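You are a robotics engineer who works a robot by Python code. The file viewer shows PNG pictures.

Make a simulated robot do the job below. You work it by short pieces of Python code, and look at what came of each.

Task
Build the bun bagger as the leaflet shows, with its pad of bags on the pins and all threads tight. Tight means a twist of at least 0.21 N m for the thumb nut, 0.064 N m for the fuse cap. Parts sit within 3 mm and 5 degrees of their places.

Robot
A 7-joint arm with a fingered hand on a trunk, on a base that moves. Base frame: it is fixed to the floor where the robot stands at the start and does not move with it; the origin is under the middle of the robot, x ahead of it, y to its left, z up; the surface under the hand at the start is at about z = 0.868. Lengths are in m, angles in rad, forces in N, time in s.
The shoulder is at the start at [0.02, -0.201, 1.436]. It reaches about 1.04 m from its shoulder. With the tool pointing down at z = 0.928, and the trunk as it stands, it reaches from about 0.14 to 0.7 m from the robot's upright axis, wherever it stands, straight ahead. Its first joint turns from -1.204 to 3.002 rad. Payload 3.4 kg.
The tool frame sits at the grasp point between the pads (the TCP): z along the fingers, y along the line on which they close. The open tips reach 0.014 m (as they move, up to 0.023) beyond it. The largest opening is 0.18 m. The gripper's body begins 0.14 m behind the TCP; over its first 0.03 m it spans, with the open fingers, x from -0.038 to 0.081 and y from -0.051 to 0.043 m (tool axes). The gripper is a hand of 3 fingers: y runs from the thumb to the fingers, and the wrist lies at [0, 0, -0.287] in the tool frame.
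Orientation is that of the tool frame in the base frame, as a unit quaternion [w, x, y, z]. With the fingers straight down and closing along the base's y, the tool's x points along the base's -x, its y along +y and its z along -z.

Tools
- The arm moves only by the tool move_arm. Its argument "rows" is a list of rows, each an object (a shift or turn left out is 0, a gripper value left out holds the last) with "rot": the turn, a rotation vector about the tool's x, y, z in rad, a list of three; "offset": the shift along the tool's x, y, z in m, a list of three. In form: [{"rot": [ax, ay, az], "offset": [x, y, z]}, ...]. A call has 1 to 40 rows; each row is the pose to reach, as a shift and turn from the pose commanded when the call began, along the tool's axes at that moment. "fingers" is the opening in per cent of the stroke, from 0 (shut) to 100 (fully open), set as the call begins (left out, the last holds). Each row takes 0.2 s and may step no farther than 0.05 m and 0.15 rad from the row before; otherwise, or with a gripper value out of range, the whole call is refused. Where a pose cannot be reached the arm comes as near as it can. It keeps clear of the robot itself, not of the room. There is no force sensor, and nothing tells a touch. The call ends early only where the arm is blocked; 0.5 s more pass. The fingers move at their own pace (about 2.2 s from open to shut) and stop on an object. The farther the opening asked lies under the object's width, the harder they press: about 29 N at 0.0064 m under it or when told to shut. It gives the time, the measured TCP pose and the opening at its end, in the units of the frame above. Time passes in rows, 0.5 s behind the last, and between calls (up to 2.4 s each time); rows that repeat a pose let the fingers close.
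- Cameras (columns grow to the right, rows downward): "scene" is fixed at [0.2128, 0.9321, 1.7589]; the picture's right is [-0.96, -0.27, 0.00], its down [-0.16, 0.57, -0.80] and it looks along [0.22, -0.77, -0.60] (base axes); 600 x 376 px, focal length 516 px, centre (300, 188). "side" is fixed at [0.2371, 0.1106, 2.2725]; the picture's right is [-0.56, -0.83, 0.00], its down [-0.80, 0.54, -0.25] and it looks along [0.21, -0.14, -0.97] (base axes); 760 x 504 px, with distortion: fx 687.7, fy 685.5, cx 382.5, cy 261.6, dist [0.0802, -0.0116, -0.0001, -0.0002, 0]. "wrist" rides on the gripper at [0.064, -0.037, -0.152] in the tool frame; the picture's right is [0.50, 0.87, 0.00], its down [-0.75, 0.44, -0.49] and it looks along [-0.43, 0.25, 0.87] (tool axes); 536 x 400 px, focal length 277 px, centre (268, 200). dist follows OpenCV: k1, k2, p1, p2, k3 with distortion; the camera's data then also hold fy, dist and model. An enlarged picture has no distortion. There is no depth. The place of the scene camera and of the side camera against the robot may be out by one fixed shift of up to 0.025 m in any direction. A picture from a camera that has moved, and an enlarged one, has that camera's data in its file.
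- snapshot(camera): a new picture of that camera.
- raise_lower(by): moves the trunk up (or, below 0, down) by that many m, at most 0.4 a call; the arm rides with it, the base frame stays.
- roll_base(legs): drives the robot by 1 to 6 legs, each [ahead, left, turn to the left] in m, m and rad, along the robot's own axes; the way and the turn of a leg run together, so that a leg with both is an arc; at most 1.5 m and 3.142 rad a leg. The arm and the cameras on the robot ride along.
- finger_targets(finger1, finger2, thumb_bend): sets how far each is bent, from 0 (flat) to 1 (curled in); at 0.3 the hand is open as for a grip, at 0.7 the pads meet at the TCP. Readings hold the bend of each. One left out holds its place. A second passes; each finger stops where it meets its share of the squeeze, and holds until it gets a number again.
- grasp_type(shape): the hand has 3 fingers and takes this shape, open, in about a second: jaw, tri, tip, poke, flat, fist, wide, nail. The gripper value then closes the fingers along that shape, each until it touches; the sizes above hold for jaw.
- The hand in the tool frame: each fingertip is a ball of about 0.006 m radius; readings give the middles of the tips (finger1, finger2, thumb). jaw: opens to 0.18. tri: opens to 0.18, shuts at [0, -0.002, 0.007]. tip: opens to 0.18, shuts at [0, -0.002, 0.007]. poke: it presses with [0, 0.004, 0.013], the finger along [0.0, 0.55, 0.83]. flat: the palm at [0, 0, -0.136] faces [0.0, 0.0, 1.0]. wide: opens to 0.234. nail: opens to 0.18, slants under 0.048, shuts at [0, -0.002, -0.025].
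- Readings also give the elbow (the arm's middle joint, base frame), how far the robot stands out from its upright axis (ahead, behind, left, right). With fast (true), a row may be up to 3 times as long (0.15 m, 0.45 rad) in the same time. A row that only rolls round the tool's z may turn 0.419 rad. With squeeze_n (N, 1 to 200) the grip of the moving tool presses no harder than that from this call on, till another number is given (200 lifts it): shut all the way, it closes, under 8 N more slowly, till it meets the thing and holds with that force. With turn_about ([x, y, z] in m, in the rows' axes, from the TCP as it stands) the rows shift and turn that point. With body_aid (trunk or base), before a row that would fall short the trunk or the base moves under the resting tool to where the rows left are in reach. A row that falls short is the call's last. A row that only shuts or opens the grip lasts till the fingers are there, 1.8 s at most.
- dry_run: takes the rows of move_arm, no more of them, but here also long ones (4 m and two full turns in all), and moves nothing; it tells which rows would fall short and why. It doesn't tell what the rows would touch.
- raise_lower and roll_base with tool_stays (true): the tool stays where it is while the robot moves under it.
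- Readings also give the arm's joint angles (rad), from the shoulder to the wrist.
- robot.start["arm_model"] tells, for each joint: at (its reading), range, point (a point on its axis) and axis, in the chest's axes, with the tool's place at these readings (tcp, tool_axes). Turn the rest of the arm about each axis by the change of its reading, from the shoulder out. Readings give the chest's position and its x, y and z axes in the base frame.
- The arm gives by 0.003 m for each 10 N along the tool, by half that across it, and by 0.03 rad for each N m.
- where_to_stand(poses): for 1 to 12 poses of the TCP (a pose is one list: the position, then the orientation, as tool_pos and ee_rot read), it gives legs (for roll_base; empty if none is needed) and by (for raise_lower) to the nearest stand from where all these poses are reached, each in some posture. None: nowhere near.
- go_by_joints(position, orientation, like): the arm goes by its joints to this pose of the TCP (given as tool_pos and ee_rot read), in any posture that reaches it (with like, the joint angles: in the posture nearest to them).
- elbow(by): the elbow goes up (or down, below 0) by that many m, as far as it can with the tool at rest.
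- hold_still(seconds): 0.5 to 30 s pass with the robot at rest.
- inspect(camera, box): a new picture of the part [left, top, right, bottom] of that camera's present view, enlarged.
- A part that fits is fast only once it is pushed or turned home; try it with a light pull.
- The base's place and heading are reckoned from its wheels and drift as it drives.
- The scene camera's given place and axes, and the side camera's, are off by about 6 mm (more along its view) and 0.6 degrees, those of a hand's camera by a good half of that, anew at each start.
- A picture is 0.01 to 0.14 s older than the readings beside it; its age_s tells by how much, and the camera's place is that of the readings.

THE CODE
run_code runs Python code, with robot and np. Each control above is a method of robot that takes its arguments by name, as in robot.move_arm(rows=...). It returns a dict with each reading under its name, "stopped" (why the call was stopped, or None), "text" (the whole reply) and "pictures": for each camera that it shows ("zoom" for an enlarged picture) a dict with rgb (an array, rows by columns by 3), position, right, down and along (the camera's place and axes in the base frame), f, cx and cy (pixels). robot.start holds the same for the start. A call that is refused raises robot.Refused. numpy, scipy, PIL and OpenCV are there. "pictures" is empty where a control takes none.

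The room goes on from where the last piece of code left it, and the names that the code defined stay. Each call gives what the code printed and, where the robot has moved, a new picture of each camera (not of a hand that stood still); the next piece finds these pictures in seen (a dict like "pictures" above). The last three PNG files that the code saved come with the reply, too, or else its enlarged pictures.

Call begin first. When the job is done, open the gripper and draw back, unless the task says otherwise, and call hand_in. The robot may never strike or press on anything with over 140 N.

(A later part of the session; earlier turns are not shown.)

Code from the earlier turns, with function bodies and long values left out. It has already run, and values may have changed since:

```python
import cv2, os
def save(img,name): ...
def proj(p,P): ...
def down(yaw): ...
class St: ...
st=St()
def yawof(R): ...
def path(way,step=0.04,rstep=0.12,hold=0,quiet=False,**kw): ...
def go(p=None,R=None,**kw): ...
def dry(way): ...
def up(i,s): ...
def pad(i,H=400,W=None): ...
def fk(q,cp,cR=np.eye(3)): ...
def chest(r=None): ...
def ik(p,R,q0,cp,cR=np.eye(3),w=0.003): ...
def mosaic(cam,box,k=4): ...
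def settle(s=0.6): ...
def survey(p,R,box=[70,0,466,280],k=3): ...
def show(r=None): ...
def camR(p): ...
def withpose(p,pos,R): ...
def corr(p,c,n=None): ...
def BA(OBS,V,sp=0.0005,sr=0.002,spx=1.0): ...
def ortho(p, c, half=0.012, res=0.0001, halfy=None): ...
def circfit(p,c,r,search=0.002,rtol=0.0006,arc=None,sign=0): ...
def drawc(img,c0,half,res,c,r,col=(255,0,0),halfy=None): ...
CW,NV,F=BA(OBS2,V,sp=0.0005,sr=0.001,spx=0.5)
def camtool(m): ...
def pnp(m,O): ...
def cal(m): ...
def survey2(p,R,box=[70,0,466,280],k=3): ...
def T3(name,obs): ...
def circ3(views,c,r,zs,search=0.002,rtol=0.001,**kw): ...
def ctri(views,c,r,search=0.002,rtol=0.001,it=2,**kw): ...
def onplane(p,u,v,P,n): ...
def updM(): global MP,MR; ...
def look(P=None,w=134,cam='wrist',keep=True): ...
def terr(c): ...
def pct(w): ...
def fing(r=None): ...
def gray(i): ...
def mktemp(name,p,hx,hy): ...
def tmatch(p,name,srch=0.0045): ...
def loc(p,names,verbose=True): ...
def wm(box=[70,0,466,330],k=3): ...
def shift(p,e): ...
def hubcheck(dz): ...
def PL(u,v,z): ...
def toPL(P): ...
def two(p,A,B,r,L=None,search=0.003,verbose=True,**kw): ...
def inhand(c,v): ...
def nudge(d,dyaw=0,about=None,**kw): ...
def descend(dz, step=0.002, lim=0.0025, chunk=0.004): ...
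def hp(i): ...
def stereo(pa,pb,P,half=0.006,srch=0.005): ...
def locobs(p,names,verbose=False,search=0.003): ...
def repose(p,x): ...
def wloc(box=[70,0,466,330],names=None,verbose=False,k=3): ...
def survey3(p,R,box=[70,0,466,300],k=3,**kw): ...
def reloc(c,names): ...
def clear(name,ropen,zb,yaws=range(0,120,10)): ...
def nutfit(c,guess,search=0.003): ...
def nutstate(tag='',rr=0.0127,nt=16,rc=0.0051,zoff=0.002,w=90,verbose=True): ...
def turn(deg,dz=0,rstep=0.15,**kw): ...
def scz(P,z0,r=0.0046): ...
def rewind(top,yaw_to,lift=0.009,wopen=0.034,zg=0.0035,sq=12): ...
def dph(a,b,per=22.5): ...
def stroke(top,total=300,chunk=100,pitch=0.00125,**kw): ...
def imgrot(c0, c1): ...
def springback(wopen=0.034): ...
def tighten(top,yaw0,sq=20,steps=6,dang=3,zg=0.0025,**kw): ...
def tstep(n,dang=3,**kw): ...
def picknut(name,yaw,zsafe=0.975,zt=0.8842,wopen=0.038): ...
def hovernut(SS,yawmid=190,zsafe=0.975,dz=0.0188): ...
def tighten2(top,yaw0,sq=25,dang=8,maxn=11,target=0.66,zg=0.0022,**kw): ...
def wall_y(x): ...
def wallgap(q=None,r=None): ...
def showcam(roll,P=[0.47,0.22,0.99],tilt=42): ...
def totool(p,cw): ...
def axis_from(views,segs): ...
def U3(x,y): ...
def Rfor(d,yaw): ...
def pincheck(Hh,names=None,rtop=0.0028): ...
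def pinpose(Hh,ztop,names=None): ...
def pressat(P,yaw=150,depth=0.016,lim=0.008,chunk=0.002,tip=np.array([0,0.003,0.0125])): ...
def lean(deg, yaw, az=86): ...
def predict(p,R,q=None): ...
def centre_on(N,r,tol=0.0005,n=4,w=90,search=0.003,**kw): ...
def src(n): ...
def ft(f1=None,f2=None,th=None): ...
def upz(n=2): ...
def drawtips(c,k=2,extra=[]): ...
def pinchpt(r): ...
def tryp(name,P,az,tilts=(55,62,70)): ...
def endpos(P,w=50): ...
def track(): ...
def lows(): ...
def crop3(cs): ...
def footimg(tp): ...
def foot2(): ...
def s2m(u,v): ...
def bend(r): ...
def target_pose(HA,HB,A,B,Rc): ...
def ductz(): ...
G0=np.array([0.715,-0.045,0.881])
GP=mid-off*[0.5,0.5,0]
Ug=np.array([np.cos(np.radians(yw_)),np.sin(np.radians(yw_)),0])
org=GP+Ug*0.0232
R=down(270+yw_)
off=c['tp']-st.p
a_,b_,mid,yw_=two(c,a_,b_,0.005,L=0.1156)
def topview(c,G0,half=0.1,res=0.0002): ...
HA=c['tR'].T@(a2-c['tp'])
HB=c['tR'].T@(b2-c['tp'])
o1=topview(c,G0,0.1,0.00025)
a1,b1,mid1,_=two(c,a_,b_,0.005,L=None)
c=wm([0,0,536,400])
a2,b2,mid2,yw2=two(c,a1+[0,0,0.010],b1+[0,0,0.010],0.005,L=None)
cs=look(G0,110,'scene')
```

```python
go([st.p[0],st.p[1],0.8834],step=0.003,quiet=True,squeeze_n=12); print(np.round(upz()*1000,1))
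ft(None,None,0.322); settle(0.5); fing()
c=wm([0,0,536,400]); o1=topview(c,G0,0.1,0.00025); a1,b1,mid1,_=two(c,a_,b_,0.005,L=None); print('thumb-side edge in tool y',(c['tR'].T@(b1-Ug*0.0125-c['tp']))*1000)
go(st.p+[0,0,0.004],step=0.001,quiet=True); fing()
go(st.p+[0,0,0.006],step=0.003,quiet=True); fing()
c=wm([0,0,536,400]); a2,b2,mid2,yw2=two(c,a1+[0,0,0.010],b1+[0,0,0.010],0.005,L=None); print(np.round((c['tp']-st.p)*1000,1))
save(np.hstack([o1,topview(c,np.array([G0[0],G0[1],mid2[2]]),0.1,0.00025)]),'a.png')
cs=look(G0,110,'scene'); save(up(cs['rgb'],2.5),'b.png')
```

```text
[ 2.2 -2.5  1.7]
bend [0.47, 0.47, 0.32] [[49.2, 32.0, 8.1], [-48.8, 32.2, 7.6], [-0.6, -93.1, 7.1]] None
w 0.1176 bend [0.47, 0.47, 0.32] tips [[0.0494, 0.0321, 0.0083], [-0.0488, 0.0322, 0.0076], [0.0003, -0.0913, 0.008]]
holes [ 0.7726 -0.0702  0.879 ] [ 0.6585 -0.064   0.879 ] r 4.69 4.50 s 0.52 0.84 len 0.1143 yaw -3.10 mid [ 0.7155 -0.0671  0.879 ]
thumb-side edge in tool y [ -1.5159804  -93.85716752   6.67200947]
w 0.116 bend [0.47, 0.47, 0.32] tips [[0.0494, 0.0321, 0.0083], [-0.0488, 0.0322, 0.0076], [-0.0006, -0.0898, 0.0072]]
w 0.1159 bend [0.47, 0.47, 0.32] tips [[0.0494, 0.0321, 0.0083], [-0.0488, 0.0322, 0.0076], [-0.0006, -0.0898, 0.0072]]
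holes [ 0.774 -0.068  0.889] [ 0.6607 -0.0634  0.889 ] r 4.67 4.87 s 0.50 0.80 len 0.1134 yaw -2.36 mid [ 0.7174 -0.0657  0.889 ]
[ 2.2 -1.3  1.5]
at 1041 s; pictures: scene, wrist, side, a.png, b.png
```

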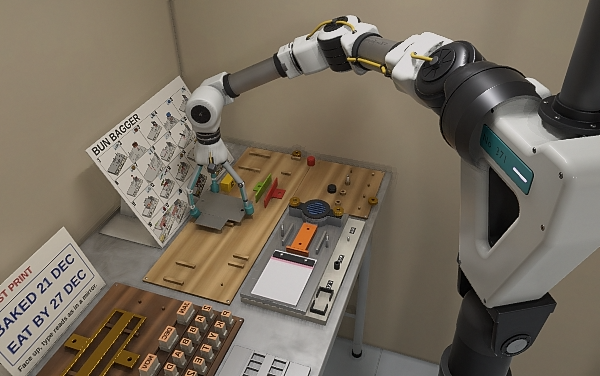

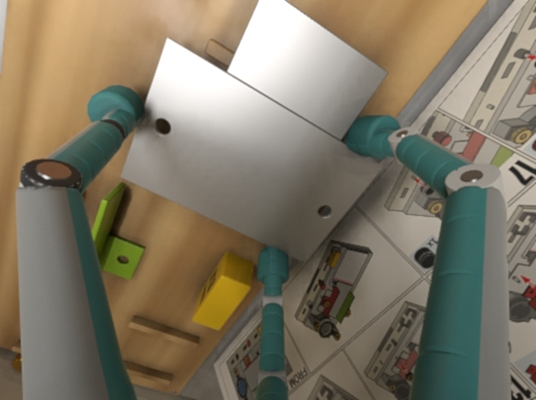

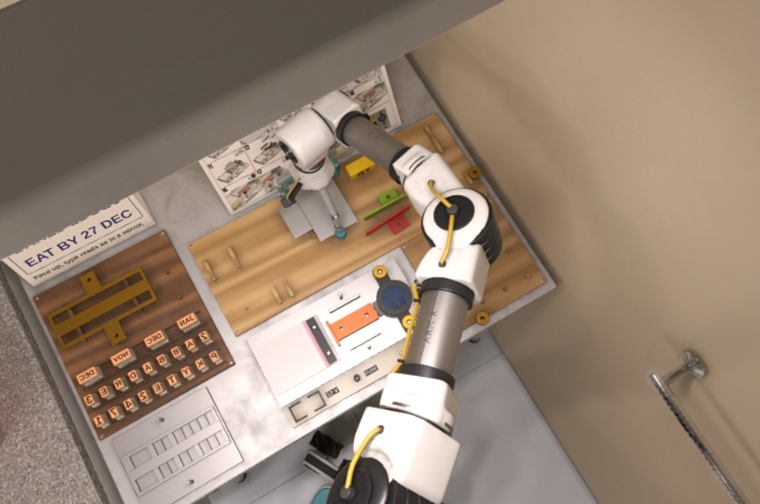

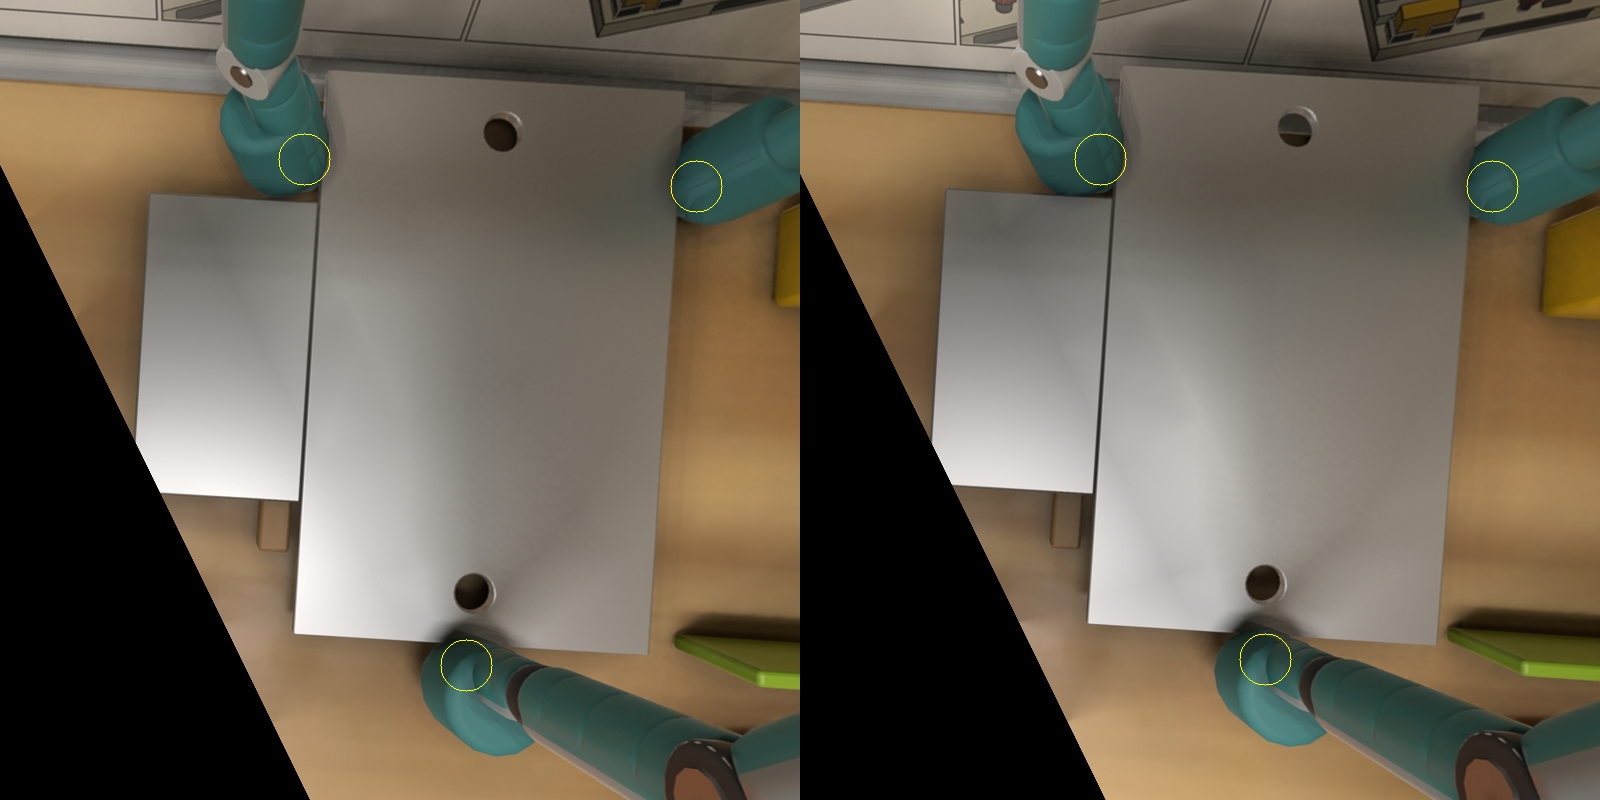

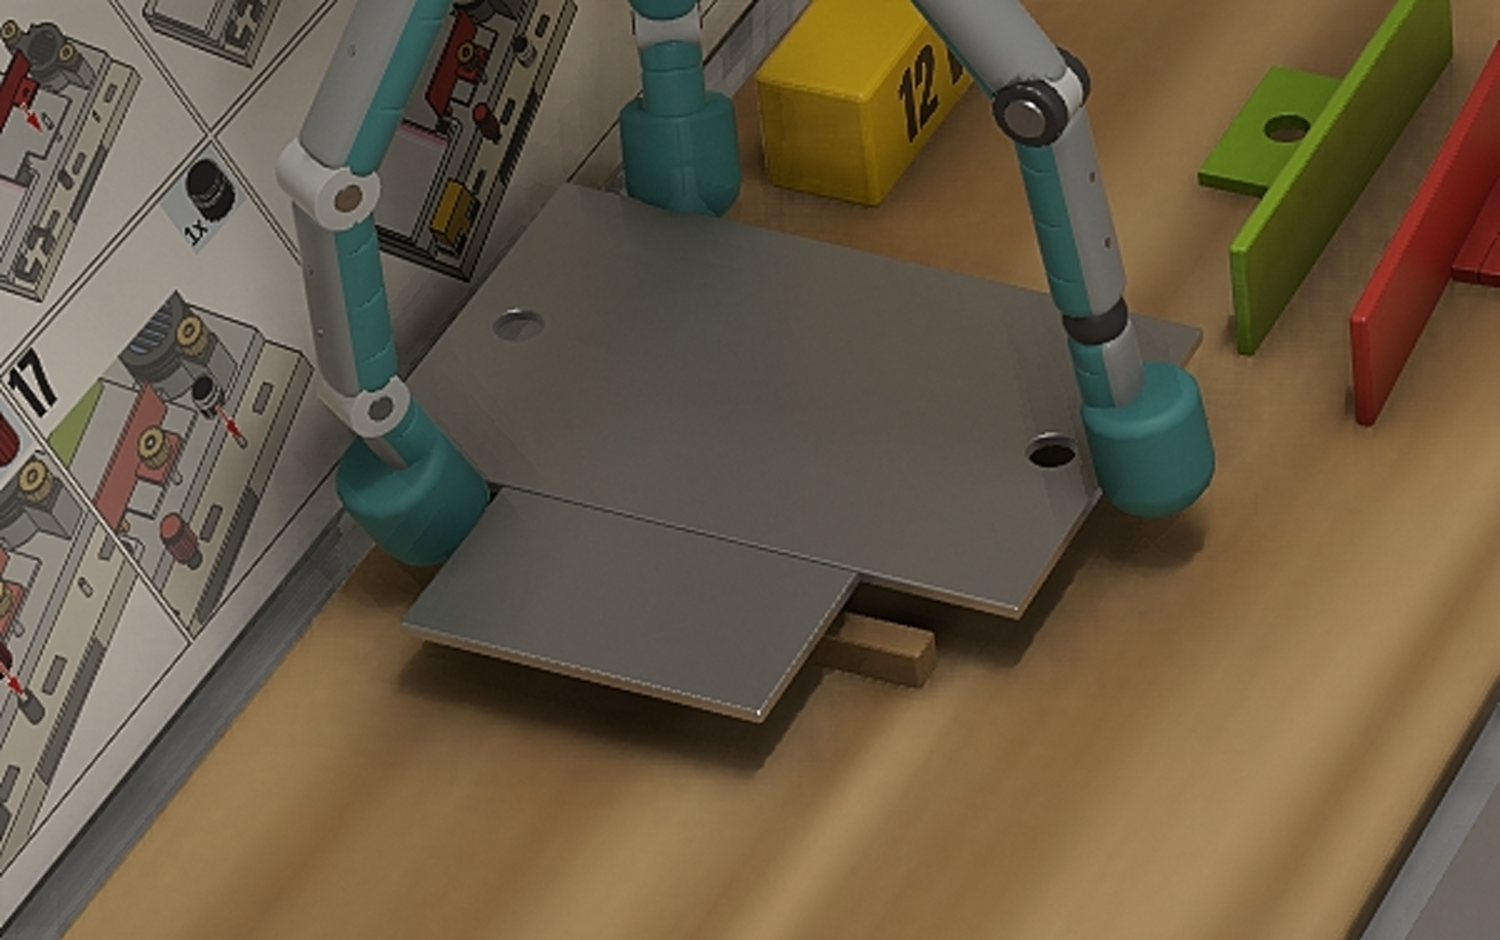

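```python
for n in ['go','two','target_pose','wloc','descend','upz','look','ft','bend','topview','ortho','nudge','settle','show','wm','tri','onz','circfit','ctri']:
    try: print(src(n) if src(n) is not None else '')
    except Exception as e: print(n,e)
print(st.p, yawof(st.R))
print(st.r['text'])
```

```text
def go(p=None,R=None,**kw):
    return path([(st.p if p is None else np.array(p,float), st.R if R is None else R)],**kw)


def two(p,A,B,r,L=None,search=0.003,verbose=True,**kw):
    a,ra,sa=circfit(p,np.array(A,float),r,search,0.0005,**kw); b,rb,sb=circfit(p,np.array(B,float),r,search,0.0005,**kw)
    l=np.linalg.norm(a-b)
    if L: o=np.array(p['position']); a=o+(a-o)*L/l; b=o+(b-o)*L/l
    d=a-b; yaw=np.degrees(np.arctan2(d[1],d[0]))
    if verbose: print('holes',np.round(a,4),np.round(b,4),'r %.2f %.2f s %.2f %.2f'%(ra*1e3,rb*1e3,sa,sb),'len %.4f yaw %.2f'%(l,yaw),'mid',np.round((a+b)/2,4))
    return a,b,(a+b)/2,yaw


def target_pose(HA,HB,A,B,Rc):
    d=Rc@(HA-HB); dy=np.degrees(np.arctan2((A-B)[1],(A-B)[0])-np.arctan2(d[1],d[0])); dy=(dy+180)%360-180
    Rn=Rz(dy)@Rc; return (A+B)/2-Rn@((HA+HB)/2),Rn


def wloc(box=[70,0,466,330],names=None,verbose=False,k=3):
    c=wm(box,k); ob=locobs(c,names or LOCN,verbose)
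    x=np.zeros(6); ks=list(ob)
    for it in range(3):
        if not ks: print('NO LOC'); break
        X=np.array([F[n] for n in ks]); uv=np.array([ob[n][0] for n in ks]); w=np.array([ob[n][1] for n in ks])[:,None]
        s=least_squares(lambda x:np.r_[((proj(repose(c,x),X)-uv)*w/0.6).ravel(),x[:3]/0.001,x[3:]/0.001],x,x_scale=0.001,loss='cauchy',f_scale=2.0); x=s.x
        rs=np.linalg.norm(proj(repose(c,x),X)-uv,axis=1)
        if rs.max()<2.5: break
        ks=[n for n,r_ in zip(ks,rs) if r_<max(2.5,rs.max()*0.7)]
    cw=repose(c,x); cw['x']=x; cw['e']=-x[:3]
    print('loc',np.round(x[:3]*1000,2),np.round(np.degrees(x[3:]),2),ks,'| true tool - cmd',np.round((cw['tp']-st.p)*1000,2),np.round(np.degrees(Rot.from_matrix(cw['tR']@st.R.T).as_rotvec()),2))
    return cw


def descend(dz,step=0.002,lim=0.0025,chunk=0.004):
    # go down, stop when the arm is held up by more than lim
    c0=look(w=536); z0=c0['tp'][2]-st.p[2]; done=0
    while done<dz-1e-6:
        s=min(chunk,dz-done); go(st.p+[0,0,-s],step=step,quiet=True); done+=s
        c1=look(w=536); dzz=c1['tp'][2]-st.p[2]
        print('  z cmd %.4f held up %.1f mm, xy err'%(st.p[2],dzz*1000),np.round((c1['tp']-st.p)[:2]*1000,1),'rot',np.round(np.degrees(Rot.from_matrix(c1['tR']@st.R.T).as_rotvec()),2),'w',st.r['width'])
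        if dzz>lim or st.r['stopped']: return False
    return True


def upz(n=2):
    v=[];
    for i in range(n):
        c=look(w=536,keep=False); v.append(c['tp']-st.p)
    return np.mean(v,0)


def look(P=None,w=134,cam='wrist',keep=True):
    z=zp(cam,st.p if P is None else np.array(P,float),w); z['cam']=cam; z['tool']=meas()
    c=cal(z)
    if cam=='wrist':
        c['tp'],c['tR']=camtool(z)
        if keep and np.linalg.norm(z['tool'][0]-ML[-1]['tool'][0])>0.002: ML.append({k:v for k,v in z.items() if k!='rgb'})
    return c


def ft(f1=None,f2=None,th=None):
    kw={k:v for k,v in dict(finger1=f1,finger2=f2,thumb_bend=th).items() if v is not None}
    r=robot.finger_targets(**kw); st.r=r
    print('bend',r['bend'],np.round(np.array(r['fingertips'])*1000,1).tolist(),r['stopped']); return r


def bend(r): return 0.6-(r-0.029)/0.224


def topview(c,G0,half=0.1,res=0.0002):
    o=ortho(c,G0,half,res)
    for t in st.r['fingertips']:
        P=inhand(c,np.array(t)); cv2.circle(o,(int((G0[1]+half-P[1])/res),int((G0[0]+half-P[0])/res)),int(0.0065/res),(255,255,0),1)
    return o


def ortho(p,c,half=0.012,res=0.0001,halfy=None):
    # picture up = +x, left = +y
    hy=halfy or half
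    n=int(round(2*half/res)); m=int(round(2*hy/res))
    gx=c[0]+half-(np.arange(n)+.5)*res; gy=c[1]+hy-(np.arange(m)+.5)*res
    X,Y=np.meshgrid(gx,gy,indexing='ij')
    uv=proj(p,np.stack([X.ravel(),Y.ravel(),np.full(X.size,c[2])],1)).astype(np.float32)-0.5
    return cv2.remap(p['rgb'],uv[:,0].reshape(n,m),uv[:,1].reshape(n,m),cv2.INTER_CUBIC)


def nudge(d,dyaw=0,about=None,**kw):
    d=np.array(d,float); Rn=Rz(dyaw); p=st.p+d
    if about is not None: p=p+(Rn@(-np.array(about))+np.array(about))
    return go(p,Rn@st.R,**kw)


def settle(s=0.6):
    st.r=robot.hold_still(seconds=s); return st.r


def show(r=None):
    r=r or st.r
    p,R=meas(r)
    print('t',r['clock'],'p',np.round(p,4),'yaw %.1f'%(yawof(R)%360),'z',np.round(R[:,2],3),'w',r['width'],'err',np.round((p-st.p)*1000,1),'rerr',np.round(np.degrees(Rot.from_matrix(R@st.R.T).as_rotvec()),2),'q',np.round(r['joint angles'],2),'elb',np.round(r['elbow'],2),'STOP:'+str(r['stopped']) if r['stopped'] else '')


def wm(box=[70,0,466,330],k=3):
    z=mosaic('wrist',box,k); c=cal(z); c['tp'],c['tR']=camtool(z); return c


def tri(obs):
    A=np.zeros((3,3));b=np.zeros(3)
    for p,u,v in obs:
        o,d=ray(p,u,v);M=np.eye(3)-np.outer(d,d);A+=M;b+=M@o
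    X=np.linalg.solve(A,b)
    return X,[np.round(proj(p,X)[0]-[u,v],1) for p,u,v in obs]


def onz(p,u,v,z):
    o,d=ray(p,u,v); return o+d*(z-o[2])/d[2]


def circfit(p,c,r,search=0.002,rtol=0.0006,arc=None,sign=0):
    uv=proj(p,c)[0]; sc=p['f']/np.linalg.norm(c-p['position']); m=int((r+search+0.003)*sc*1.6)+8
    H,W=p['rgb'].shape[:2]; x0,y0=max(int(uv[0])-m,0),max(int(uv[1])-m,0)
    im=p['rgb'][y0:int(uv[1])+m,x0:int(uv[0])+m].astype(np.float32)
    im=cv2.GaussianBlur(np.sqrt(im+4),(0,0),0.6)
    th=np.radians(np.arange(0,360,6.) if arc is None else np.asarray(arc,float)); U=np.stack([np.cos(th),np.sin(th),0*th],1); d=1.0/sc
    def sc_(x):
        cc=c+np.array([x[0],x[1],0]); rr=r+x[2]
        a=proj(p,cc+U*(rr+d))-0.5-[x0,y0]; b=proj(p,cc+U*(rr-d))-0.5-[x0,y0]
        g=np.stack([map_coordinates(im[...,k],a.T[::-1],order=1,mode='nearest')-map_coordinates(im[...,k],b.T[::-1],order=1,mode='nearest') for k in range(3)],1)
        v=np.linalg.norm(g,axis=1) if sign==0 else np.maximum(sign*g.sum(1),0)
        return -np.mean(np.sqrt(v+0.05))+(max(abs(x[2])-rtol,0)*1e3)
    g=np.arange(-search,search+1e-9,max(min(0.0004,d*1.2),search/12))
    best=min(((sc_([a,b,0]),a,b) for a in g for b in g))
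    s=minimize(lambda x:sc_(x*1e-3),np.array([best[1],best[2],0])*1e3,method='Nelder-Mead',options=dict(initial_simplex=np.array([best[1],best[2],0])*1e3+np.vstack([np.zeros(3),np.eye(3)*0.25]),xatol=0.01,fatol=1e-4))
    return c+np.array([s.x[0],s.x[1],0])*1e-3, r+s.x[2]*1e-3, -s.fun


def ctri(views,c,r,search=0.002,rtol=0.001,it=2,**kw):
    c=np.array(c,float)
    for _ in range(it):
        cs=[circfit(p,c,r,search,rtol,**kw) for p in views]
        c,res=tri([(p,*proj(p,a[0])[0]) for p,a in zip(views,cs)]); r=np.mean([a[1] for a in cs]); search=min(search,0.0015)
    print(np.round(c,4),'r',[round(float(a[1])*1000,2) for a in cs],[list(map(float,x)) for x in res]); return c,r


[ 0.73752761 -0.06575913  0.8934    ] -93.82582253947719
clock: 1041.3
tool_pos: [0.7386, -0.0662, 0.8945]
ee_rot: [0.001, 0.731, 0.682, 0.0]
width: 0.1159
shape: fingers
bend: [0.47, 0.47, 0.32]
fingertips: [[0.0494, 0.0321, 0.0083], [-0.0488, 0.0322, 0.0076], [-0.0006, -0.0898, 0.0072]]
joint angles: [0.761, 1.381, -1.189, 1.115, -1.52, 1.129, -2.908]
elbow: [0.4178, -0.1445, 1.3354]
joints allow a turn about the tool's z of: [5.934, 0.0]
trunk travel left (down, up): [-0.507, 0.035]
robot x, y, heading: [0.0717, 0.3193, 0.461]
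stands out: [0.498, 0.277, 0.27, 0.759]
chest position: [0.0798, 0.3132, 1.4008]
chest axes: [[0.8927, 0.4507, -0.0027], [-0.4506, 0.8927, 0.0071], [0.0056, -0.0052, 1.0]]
at 1041 s; pictures: none, as the robot has not moved
```

```python
c=wm([0,0,536,400],3)
o=topview(c,np.array([0.727,-0.05,0.889]),0.11,0.00025)
save(o,'a.png') if True else None
save(c['rgb'],'b.png')
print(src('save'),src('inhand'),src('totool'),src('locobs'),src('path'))
```

```text
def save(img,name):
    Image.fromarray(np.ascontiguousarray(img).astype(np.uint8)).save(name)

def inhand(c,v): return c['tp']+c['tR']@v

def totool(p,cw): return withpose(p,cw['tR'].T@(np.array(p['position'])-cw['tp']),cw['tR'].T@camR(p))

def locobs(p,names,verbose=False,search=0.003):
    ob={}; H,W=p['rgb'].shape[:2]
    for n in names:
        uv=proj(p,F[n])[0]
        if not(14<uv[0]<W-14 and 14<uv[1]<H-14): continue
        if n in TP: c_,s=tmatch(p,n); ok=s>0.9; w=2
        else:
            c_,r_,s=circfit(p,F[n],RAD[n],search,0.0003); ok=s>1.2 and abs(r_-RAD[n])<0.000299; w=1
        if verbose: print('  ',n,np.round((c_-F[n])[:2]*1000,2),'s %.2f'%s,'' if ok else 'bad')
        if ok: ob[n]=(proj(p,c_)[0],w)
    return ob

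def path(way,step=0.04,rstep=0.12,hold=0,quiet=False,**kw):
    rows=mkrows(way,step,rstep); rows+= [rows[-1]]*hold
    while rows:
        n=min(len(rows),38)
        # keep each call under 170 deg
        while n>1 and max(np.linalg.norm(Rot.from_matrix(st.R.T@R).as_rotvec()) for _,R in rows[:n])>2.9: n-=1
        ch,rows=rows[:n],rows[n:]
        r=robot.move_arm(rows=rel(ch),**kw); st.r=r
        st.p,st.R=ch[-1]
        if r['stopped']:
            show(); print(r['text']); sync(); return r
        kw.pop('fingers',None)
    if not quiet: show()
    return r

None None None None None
at 1041 s; pictures: a.png, b.png
```

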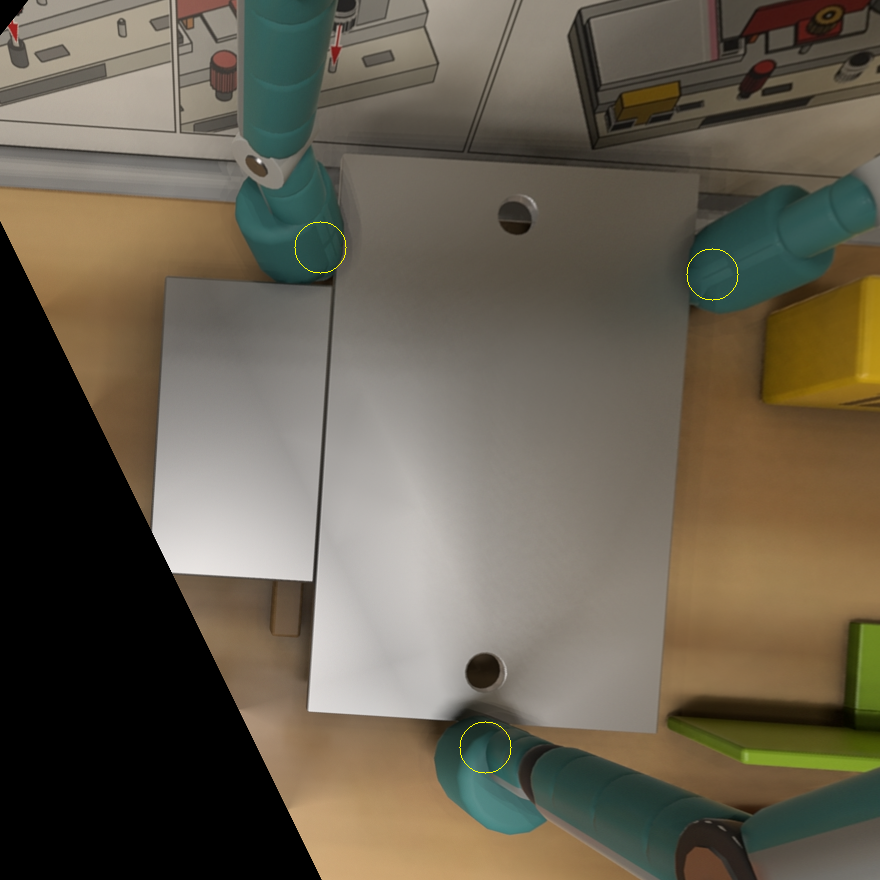

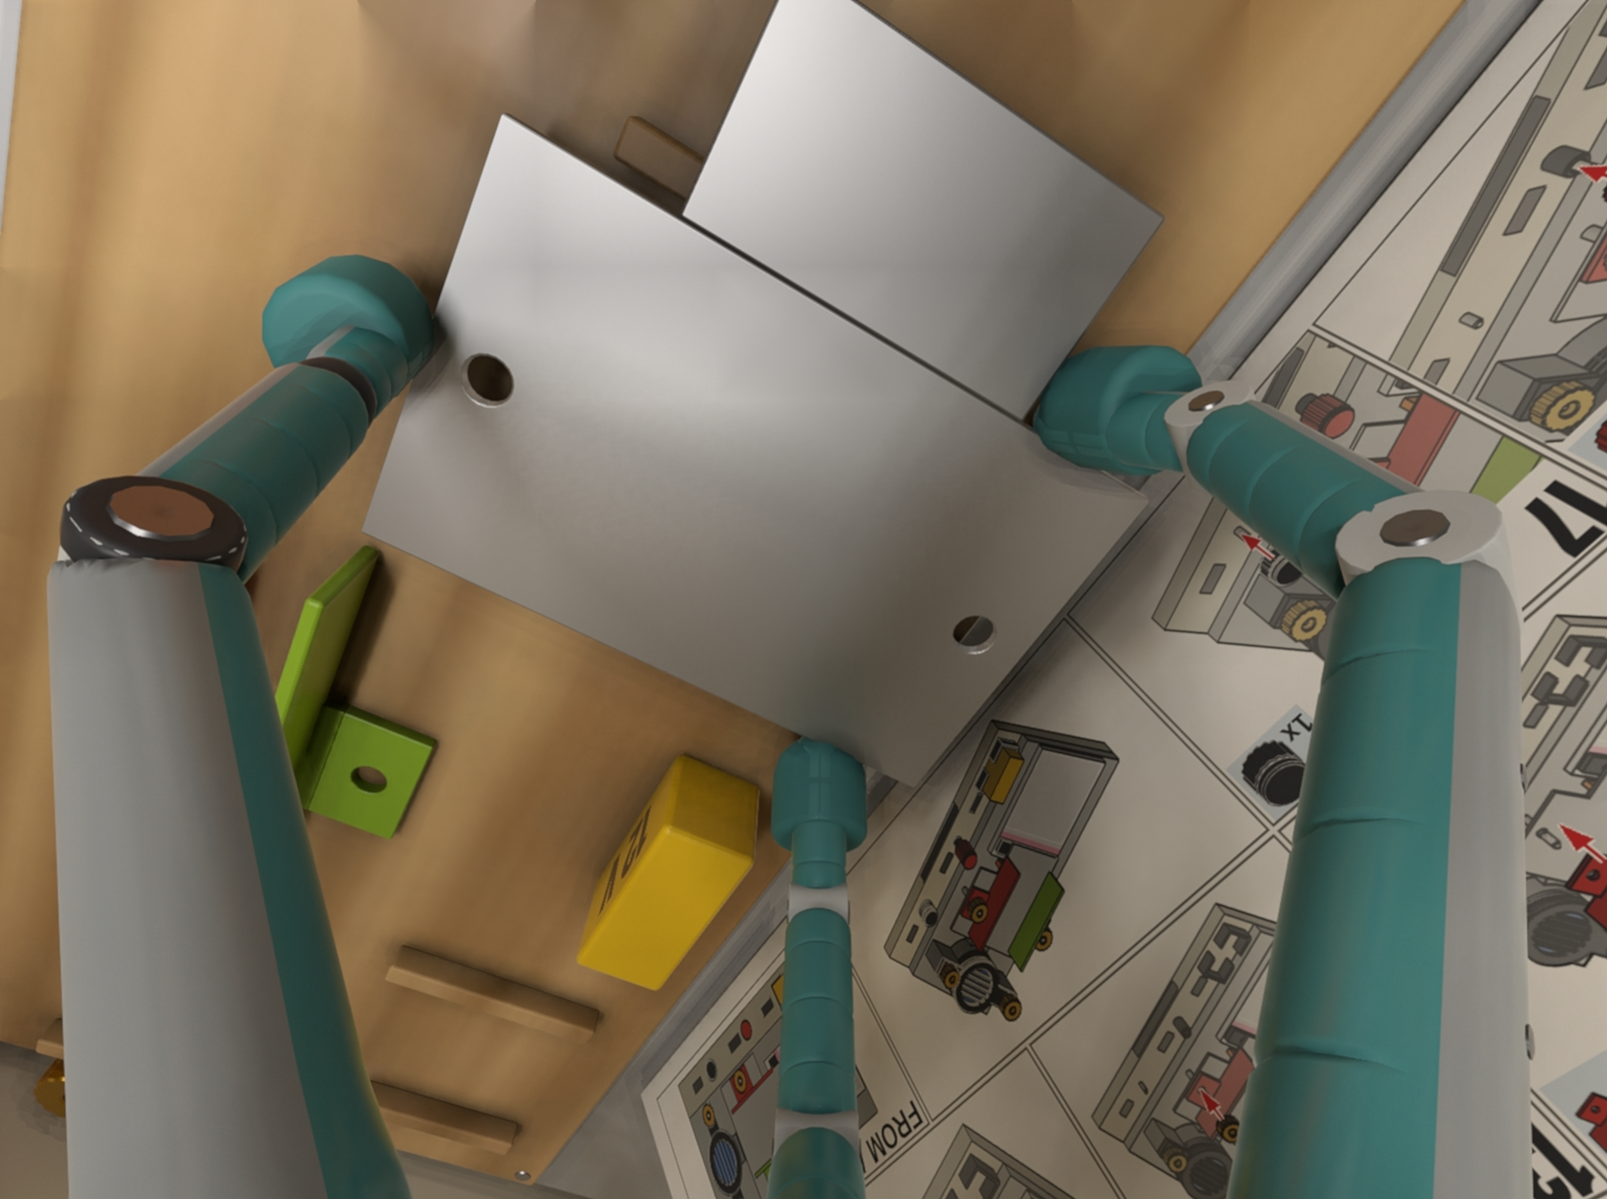

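```python
a,b,m,yw=two(c,[0.7833,-0.0695,0.889],[0.669,-0.0615,0.889],0.005,L=0.1156,search=0.002)
HA=c['tR'].T@(a-c['tp']); HB=c['tR'].T@(b-c['tp']); print(HA,HB)
go(st.p+[-0.004,0,0.02],step=0.005)
c=wm([0,0,536,400],3)
a,b,m,yw=two(c,inhand(c,HA),inhand(c,HB),0.005,L=0.1156,search=0.002)
HA2=c['tR'].T@(a-c['tp']); HB2=c['tR'].T@(b-c['tp']); print(HA2,HB2)
print(st.r['fingertips'])
z=look(m,w=150,cam='scene'); save(z['rgb'],'a.png')
```

```text
holes [ 0.7839 -0.07    0.8881] [ 0.6686 -0.0616  0.8881] r 5.06 4.91 s 1.37 1.91 len 0.1150 yaw -4.13 mid [ 0.7262 -0.0658  0.8881]
[0.00021778 0.04423207 0.00683062] [ 0.00042171 -0.0713677   0.00672063]
t 1042.9 p [ 0.7332 -0.0671  0.9142] yaw 266.0 z [ 0.001 -0.001 -1.   ] w 0.1159 err [-0.3 -1.3  0.8] rerr [-0.08 -0.08 -0.15] q [ 0.77  1.42 -1.18  1.17 -1.52  1.16 -2.88] elb [ 0.41 -0.15  1.35] 
holes [ 0.7812 -0.0702  0.9078] [ 0.6659 -0.0619  0.9076] r 5.18 4.99 s 0.84 1.82 len 0.1155 yaw -4.14 mid [ 0.7236 -0.0661  0.9077]
[0.00022724 0.04428196 0.00691669] [ 0.00045988 -0.07131775  0.00680677]
[[0.0494, 0.0321, 0.0083], [-0.0488, 0.0322, 0.0076], [0.0003, -0.0884, 0.0079]]
at 1043 s; pictures: scene, wrist, side, a.png
```

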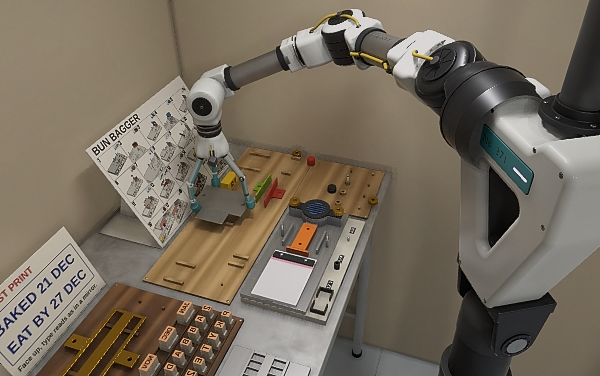

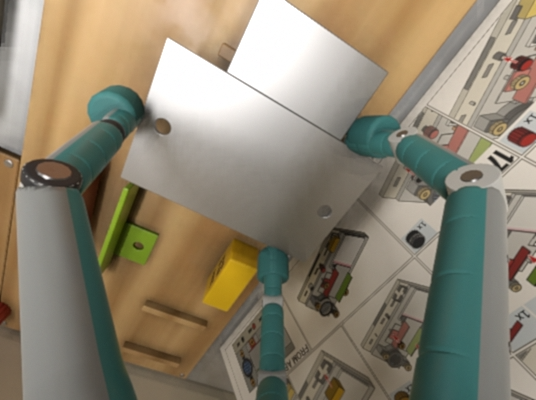

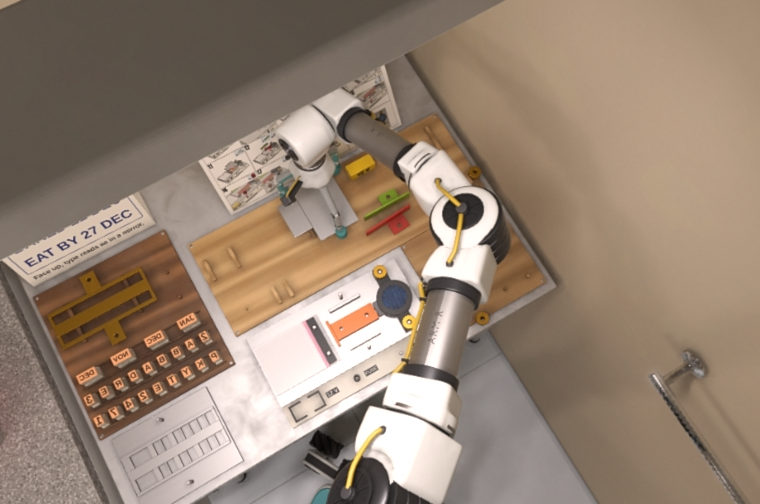

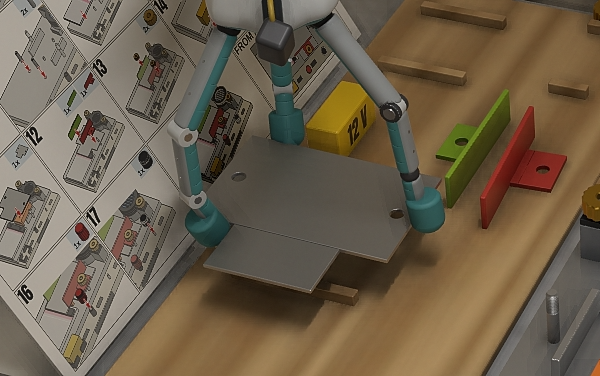

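```python
HA,HB=HA2,HB2
pT,RT=target_pose(HA,HB,F['s1'],F['s2'],st.R); print(pT,yawof(RT)%360)
way=[(np.array([0.722,-0.06,0.965]),st.R),(np.array([pT[0],pT[1],0.968]),RT)]
print(dry(way+[(np.array([pT[0],pT[1],0.915]),RT)]))
path(way,step=0.012)
settle(0.6)
cw=wloc([0,0,536,400],['FUSE','AIR','air','V12','s1','s2'],True)
a,b,m,yw=two(cw,inhand(cw,HA),inhand(cw,HB),0.005,L=0.1156,search=0.002)
save(cw['rgb'],'b.png')
z=look(np.array([0.474,0.018,0.93]),w=130,cam='scene'); save(z['rgb'],'a.png')
for t in st.r['fingertips']: print(toPL(inhand(cw,np.array(t))))
```

```text
[0.48733889 0.016688   0.93638073] 265.5548440280027
every row is in reach
fingertips at the last pose, as now bent (base frame): [[0.523, 0.062, 0.908], [0.515, -0.035, 0.908], [0.398, 0.023, 0.908]]
None
t 1048.9 p [0.487  0.0161 0.9701] yaw 265.5 z [-0.006  0.    -1.   ] w 0.1159 err [-0.3 -0.6  2.1] rerr [ 0.01  0.32 -0.01] q [ 0.71  1.88 -1.32  2.13 -1.69  0.96 -2.27] elb [ 0.31 -0.21  1.47] 
   FUSE [ 0.33 -0.56] s 0.97 
   AIR [ 0.32 -0.44] s 0.83 bad
   air [ 3.   -3.93] s 1.35 bad
   s1 [1.82 1.14] s 0.41 bad
   s2 [0.96 2.82] s 0.34 bad
loc [-0.31  0.53  0.01] [ 0.01  0.   -0.  ] ['FUSE'] | true tool - cmd [ 1.41 -0.68  1.24] [ 0.01  0.22 -0.04]
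holes [0.5332 0.0126 0.9613] [0.418  0.022  0.9619] r 4.91 5.02 s 1.15 2.10 len 0.1150 yaw -4.64 mid [0.4756 0.0173 0.9616]
[0.04674737 0.13838861 0.96080622]
[0.04704898 0.04018915 0.96152352]
[-0.07425431  0.08864335  0.96048288]
at 1050 s; pictures: scene, wrist, side, b.png, a.png
```

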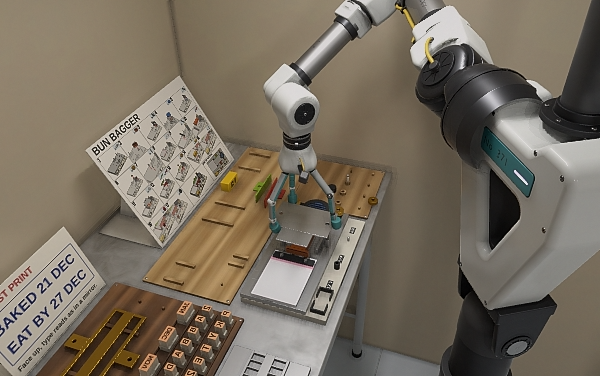

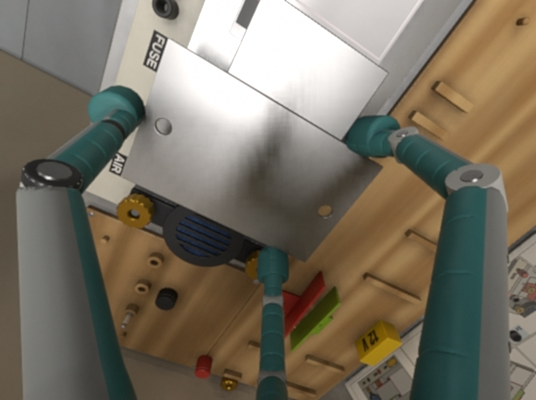

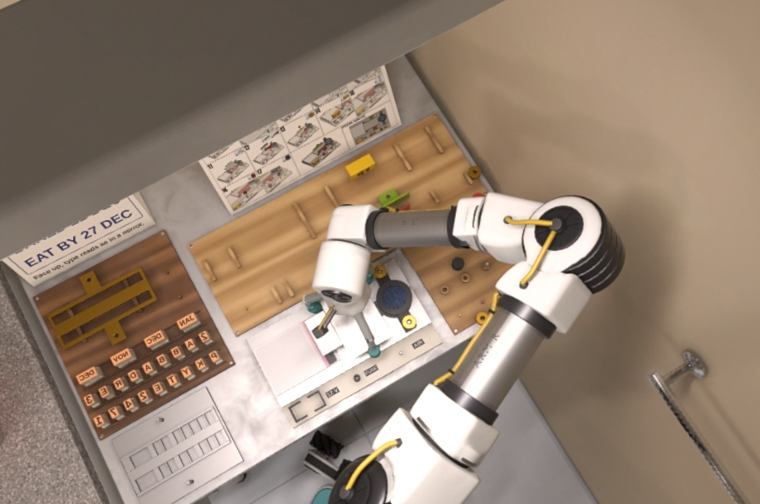

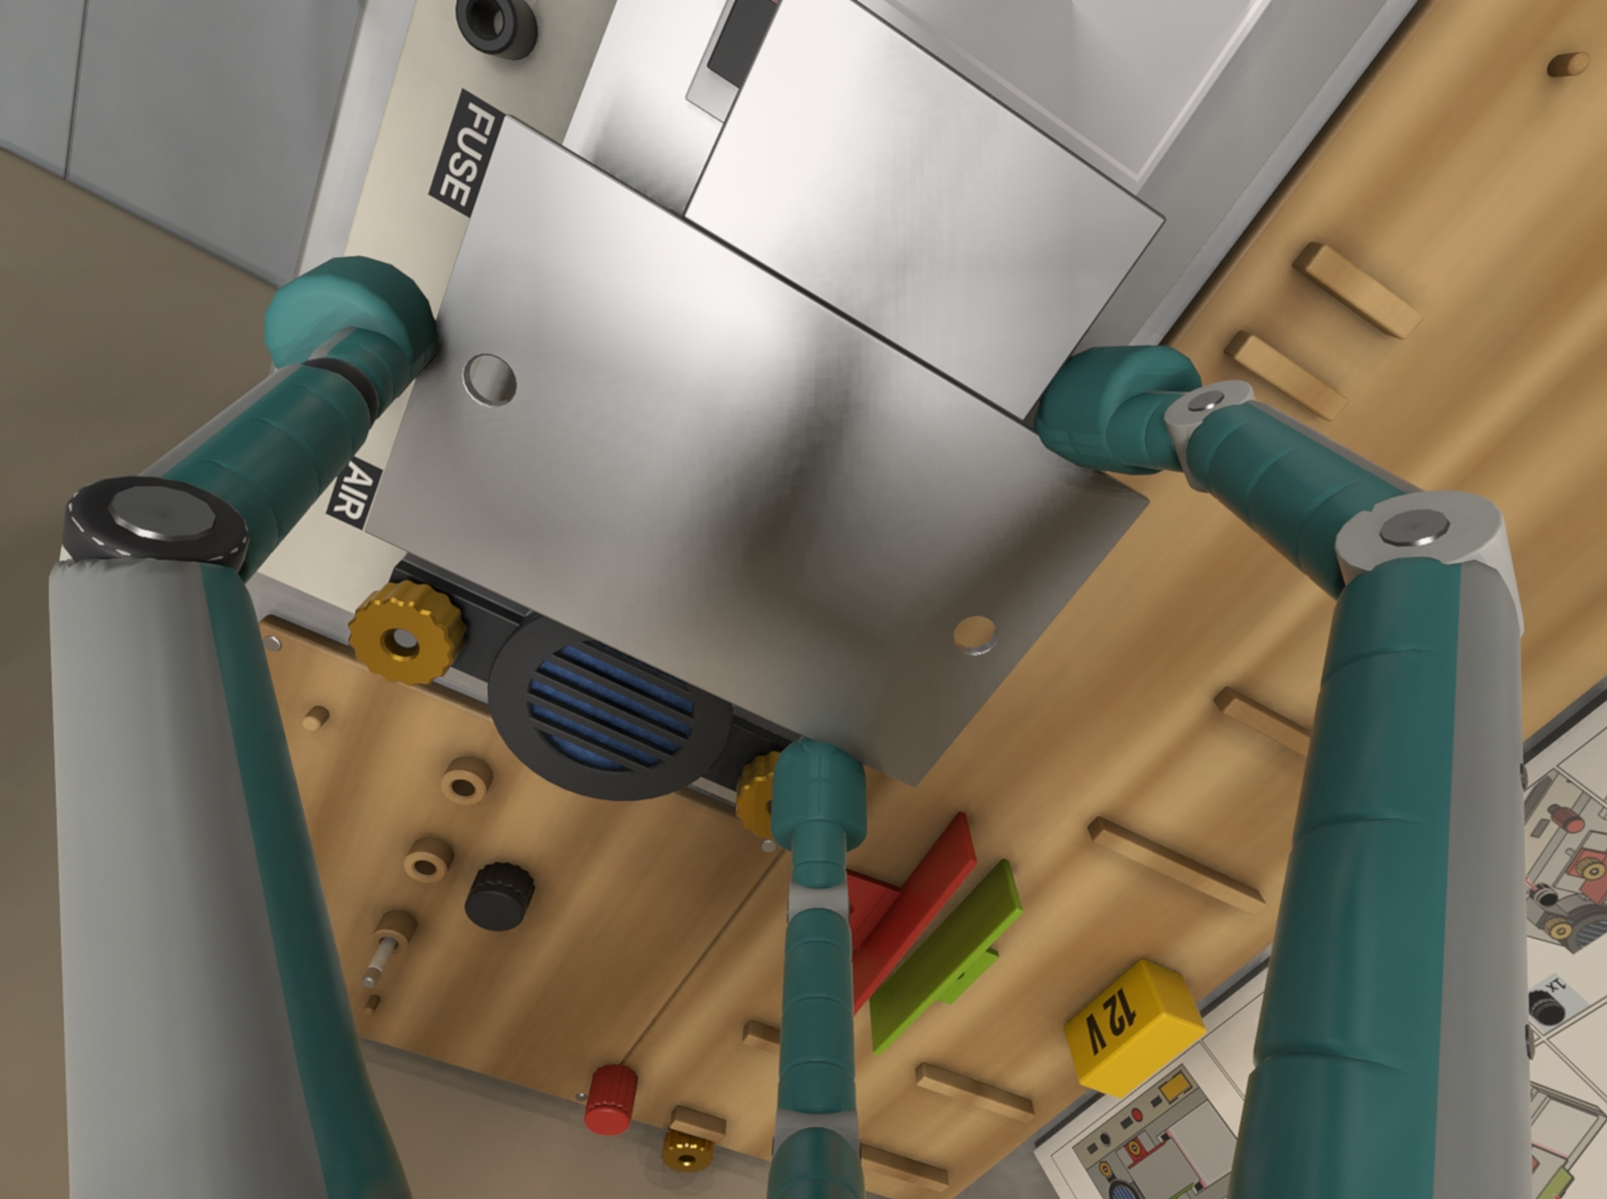

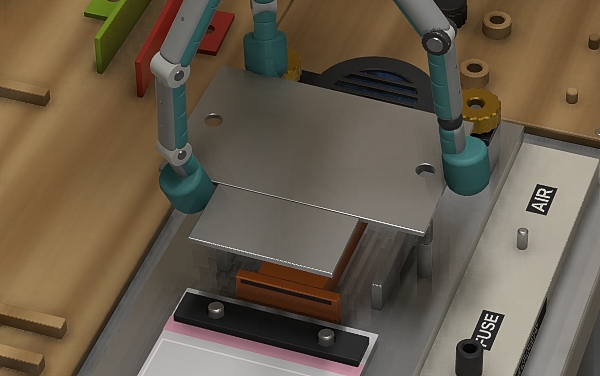

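```python
d=(F['s1']+F['s2'])/2-m; d[2]=-0.024
nudge(d,step=0.006); settle(0.6)
cw=wloc([0,0,536,400],['FUSE','AIR','fuse','V12'],True)
a,b,m,yw=two(cw,inhand(cw,HA),inhand(cw,HB),0.005,L=0.1156,search=0.002)
print((a-F['s1'])*1e3,(b-F['s2'])*1e3)
z1=look(b,w=40);z2=look(a,w=40)
z=look(np.array([0.474,0.018,0.93]),w=100,cam='scene'); save(z['rgb'],'a.png')
save(np.hstack([z1['rgb'],z2['rgb']]),'b.png')
```

```text
t 1050.9 p [0.485  0.0164 0.944 ] yaw 265.5 z [-0.006  0.    -1.   ] w 0.1154 err [-0.6 -1.1  0. ] rerr [ 0.01  0.32 -0.01] q [ 0.68  1.83 -1.34  2.1  -1.74  0.92 -2.24] elb [ 0.32 -0.21  1.46] 
   FUSE [1.11 0.63] s 0.98 
   AIR [1.   0.93] s 0.81 bad
loc [-0.93 -0.53  0.37] [-0.01  0.01  0.  ] ['FUSE'] | true tool - cmd [ 1.08 -0.55  0.65] [ 0.08  0.34 -0.08]
holes [0.5312 0.0135 0.9366] [0.416  0.023  0.9374] r 4.85 5.01 s 1.24 2.12 len 0.1150 yaw -4.72 mid [0.4736 0.0182 0.937 ]
[-0.27635406 -0.0252073   7.27556698] [-0.27926516  0.28960388  7.73895791]
at 1051 s; pictures: scene, wrist, side, a.png, b.png
```

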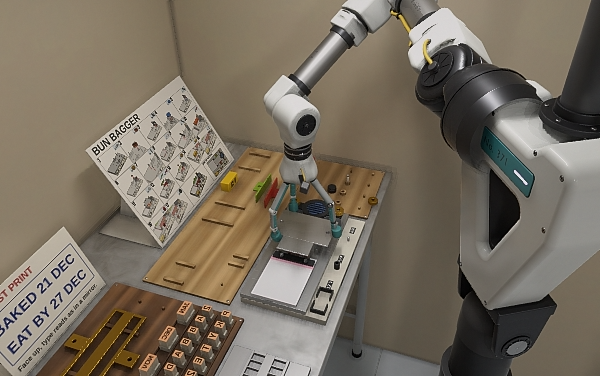

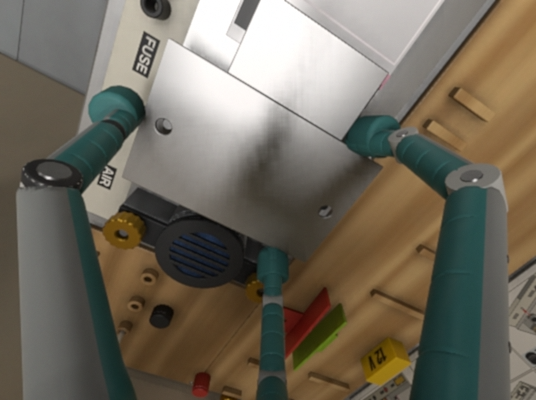

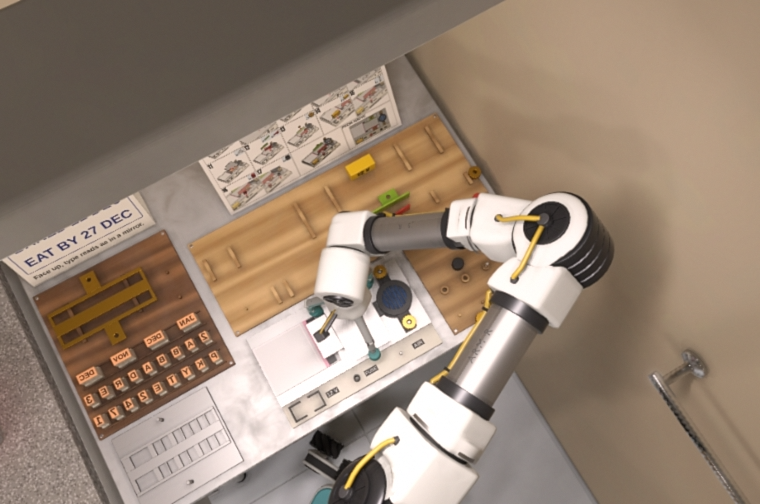

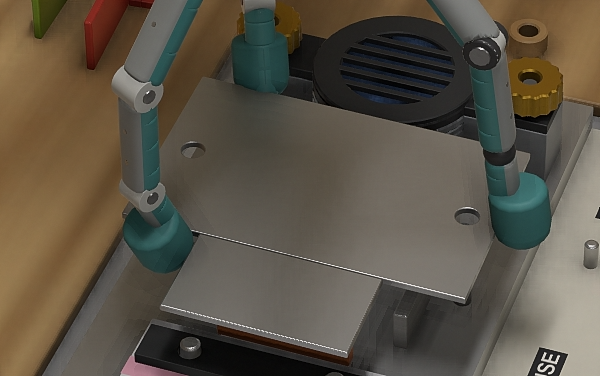

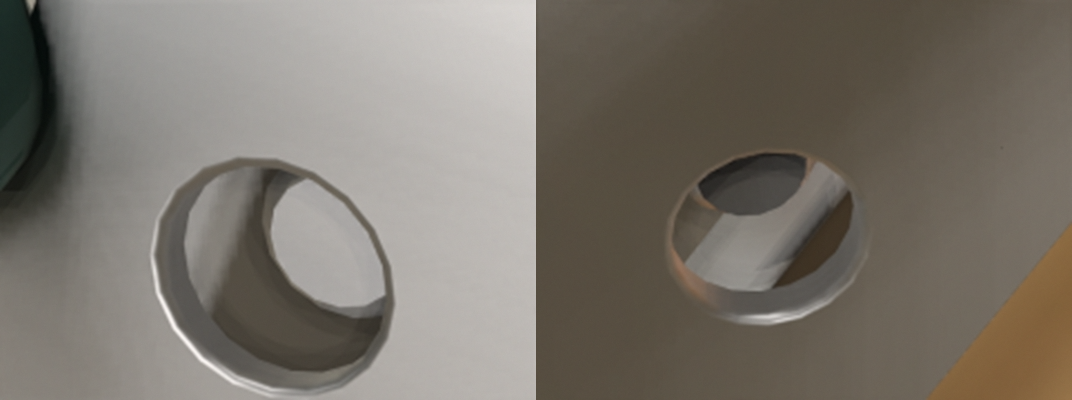

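```python
def circ(img,p,c,r,col=(255,0,0)):
    th=np.radians(np.arange(0,361,6)); uv=proj(p,np.array(c)+np.stack([np.cos(th),np.sin(th),0*th],1)*r)
    cv2.polylines(img,[np.round((uv-0.5)*16).astype(np.int32)],False,col,1,cv2.LINE_AA,4); return img
nudge([0.0002,0,-0.004],step=0.002); settle(0.6)
cw=wloc([0,0,536,400],['FUSE','fuse','V12'],True)
a,b,m,yw=two(cw,inhand(cw,HA),inhand(cw,HB),0.005,L=0.1156,search=0.002)
print((a-F['s1'])*1e3,(b-F['s2'])*1e3)
ims=[]
for P,S in((b,'s2'),(a,'s1')):
    z=look(P,w=40); z=repose(z,cw['x']); im=z['rgb'].copy(); circ(im,z,F[S],0.004); circ(im,z,P,0.005,(0,255,0)); ims.append(im)
save(np.hstack(ims),'b.png')
```

```text
t 1052.6 p [0.4859 0.0171 0.9402] yaw 265.5 z [-0.006  0.    -1.   ] w 0.1131 err [ 0.1 -0.4  0.2] rerr [ 0.01  0.32 -0.01] q [ 0.68  1.82 -1.35  2.1  -1.74  0.91 -2.24] elb [ 0.32 -0.2   1.45] 
   FUSE [ 0.34 -0.48] s 0.97 
loc [-0.32  0.46  0.02] [ 0.01  0.   -0.  ] ['FUSE'] | true tool - cmd [ 0.5  -1.28 -0.8 ] [ 0.14  0.39 -0.03]
holes [0.5292 0.0116 0.9297] [0.4141 0.0228 0.9306] r 4.95 4.95 s 1.41 0.92 len 0.1140 yaw -5.53 mid [0.4716 0.0172 0.9301]
[-2.32985682 -1.85444274  0.32221527] [-2.18434039  0.10411544  0.91866827]
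at 1053 s; pictures: scene, wrist, side, b.png
```

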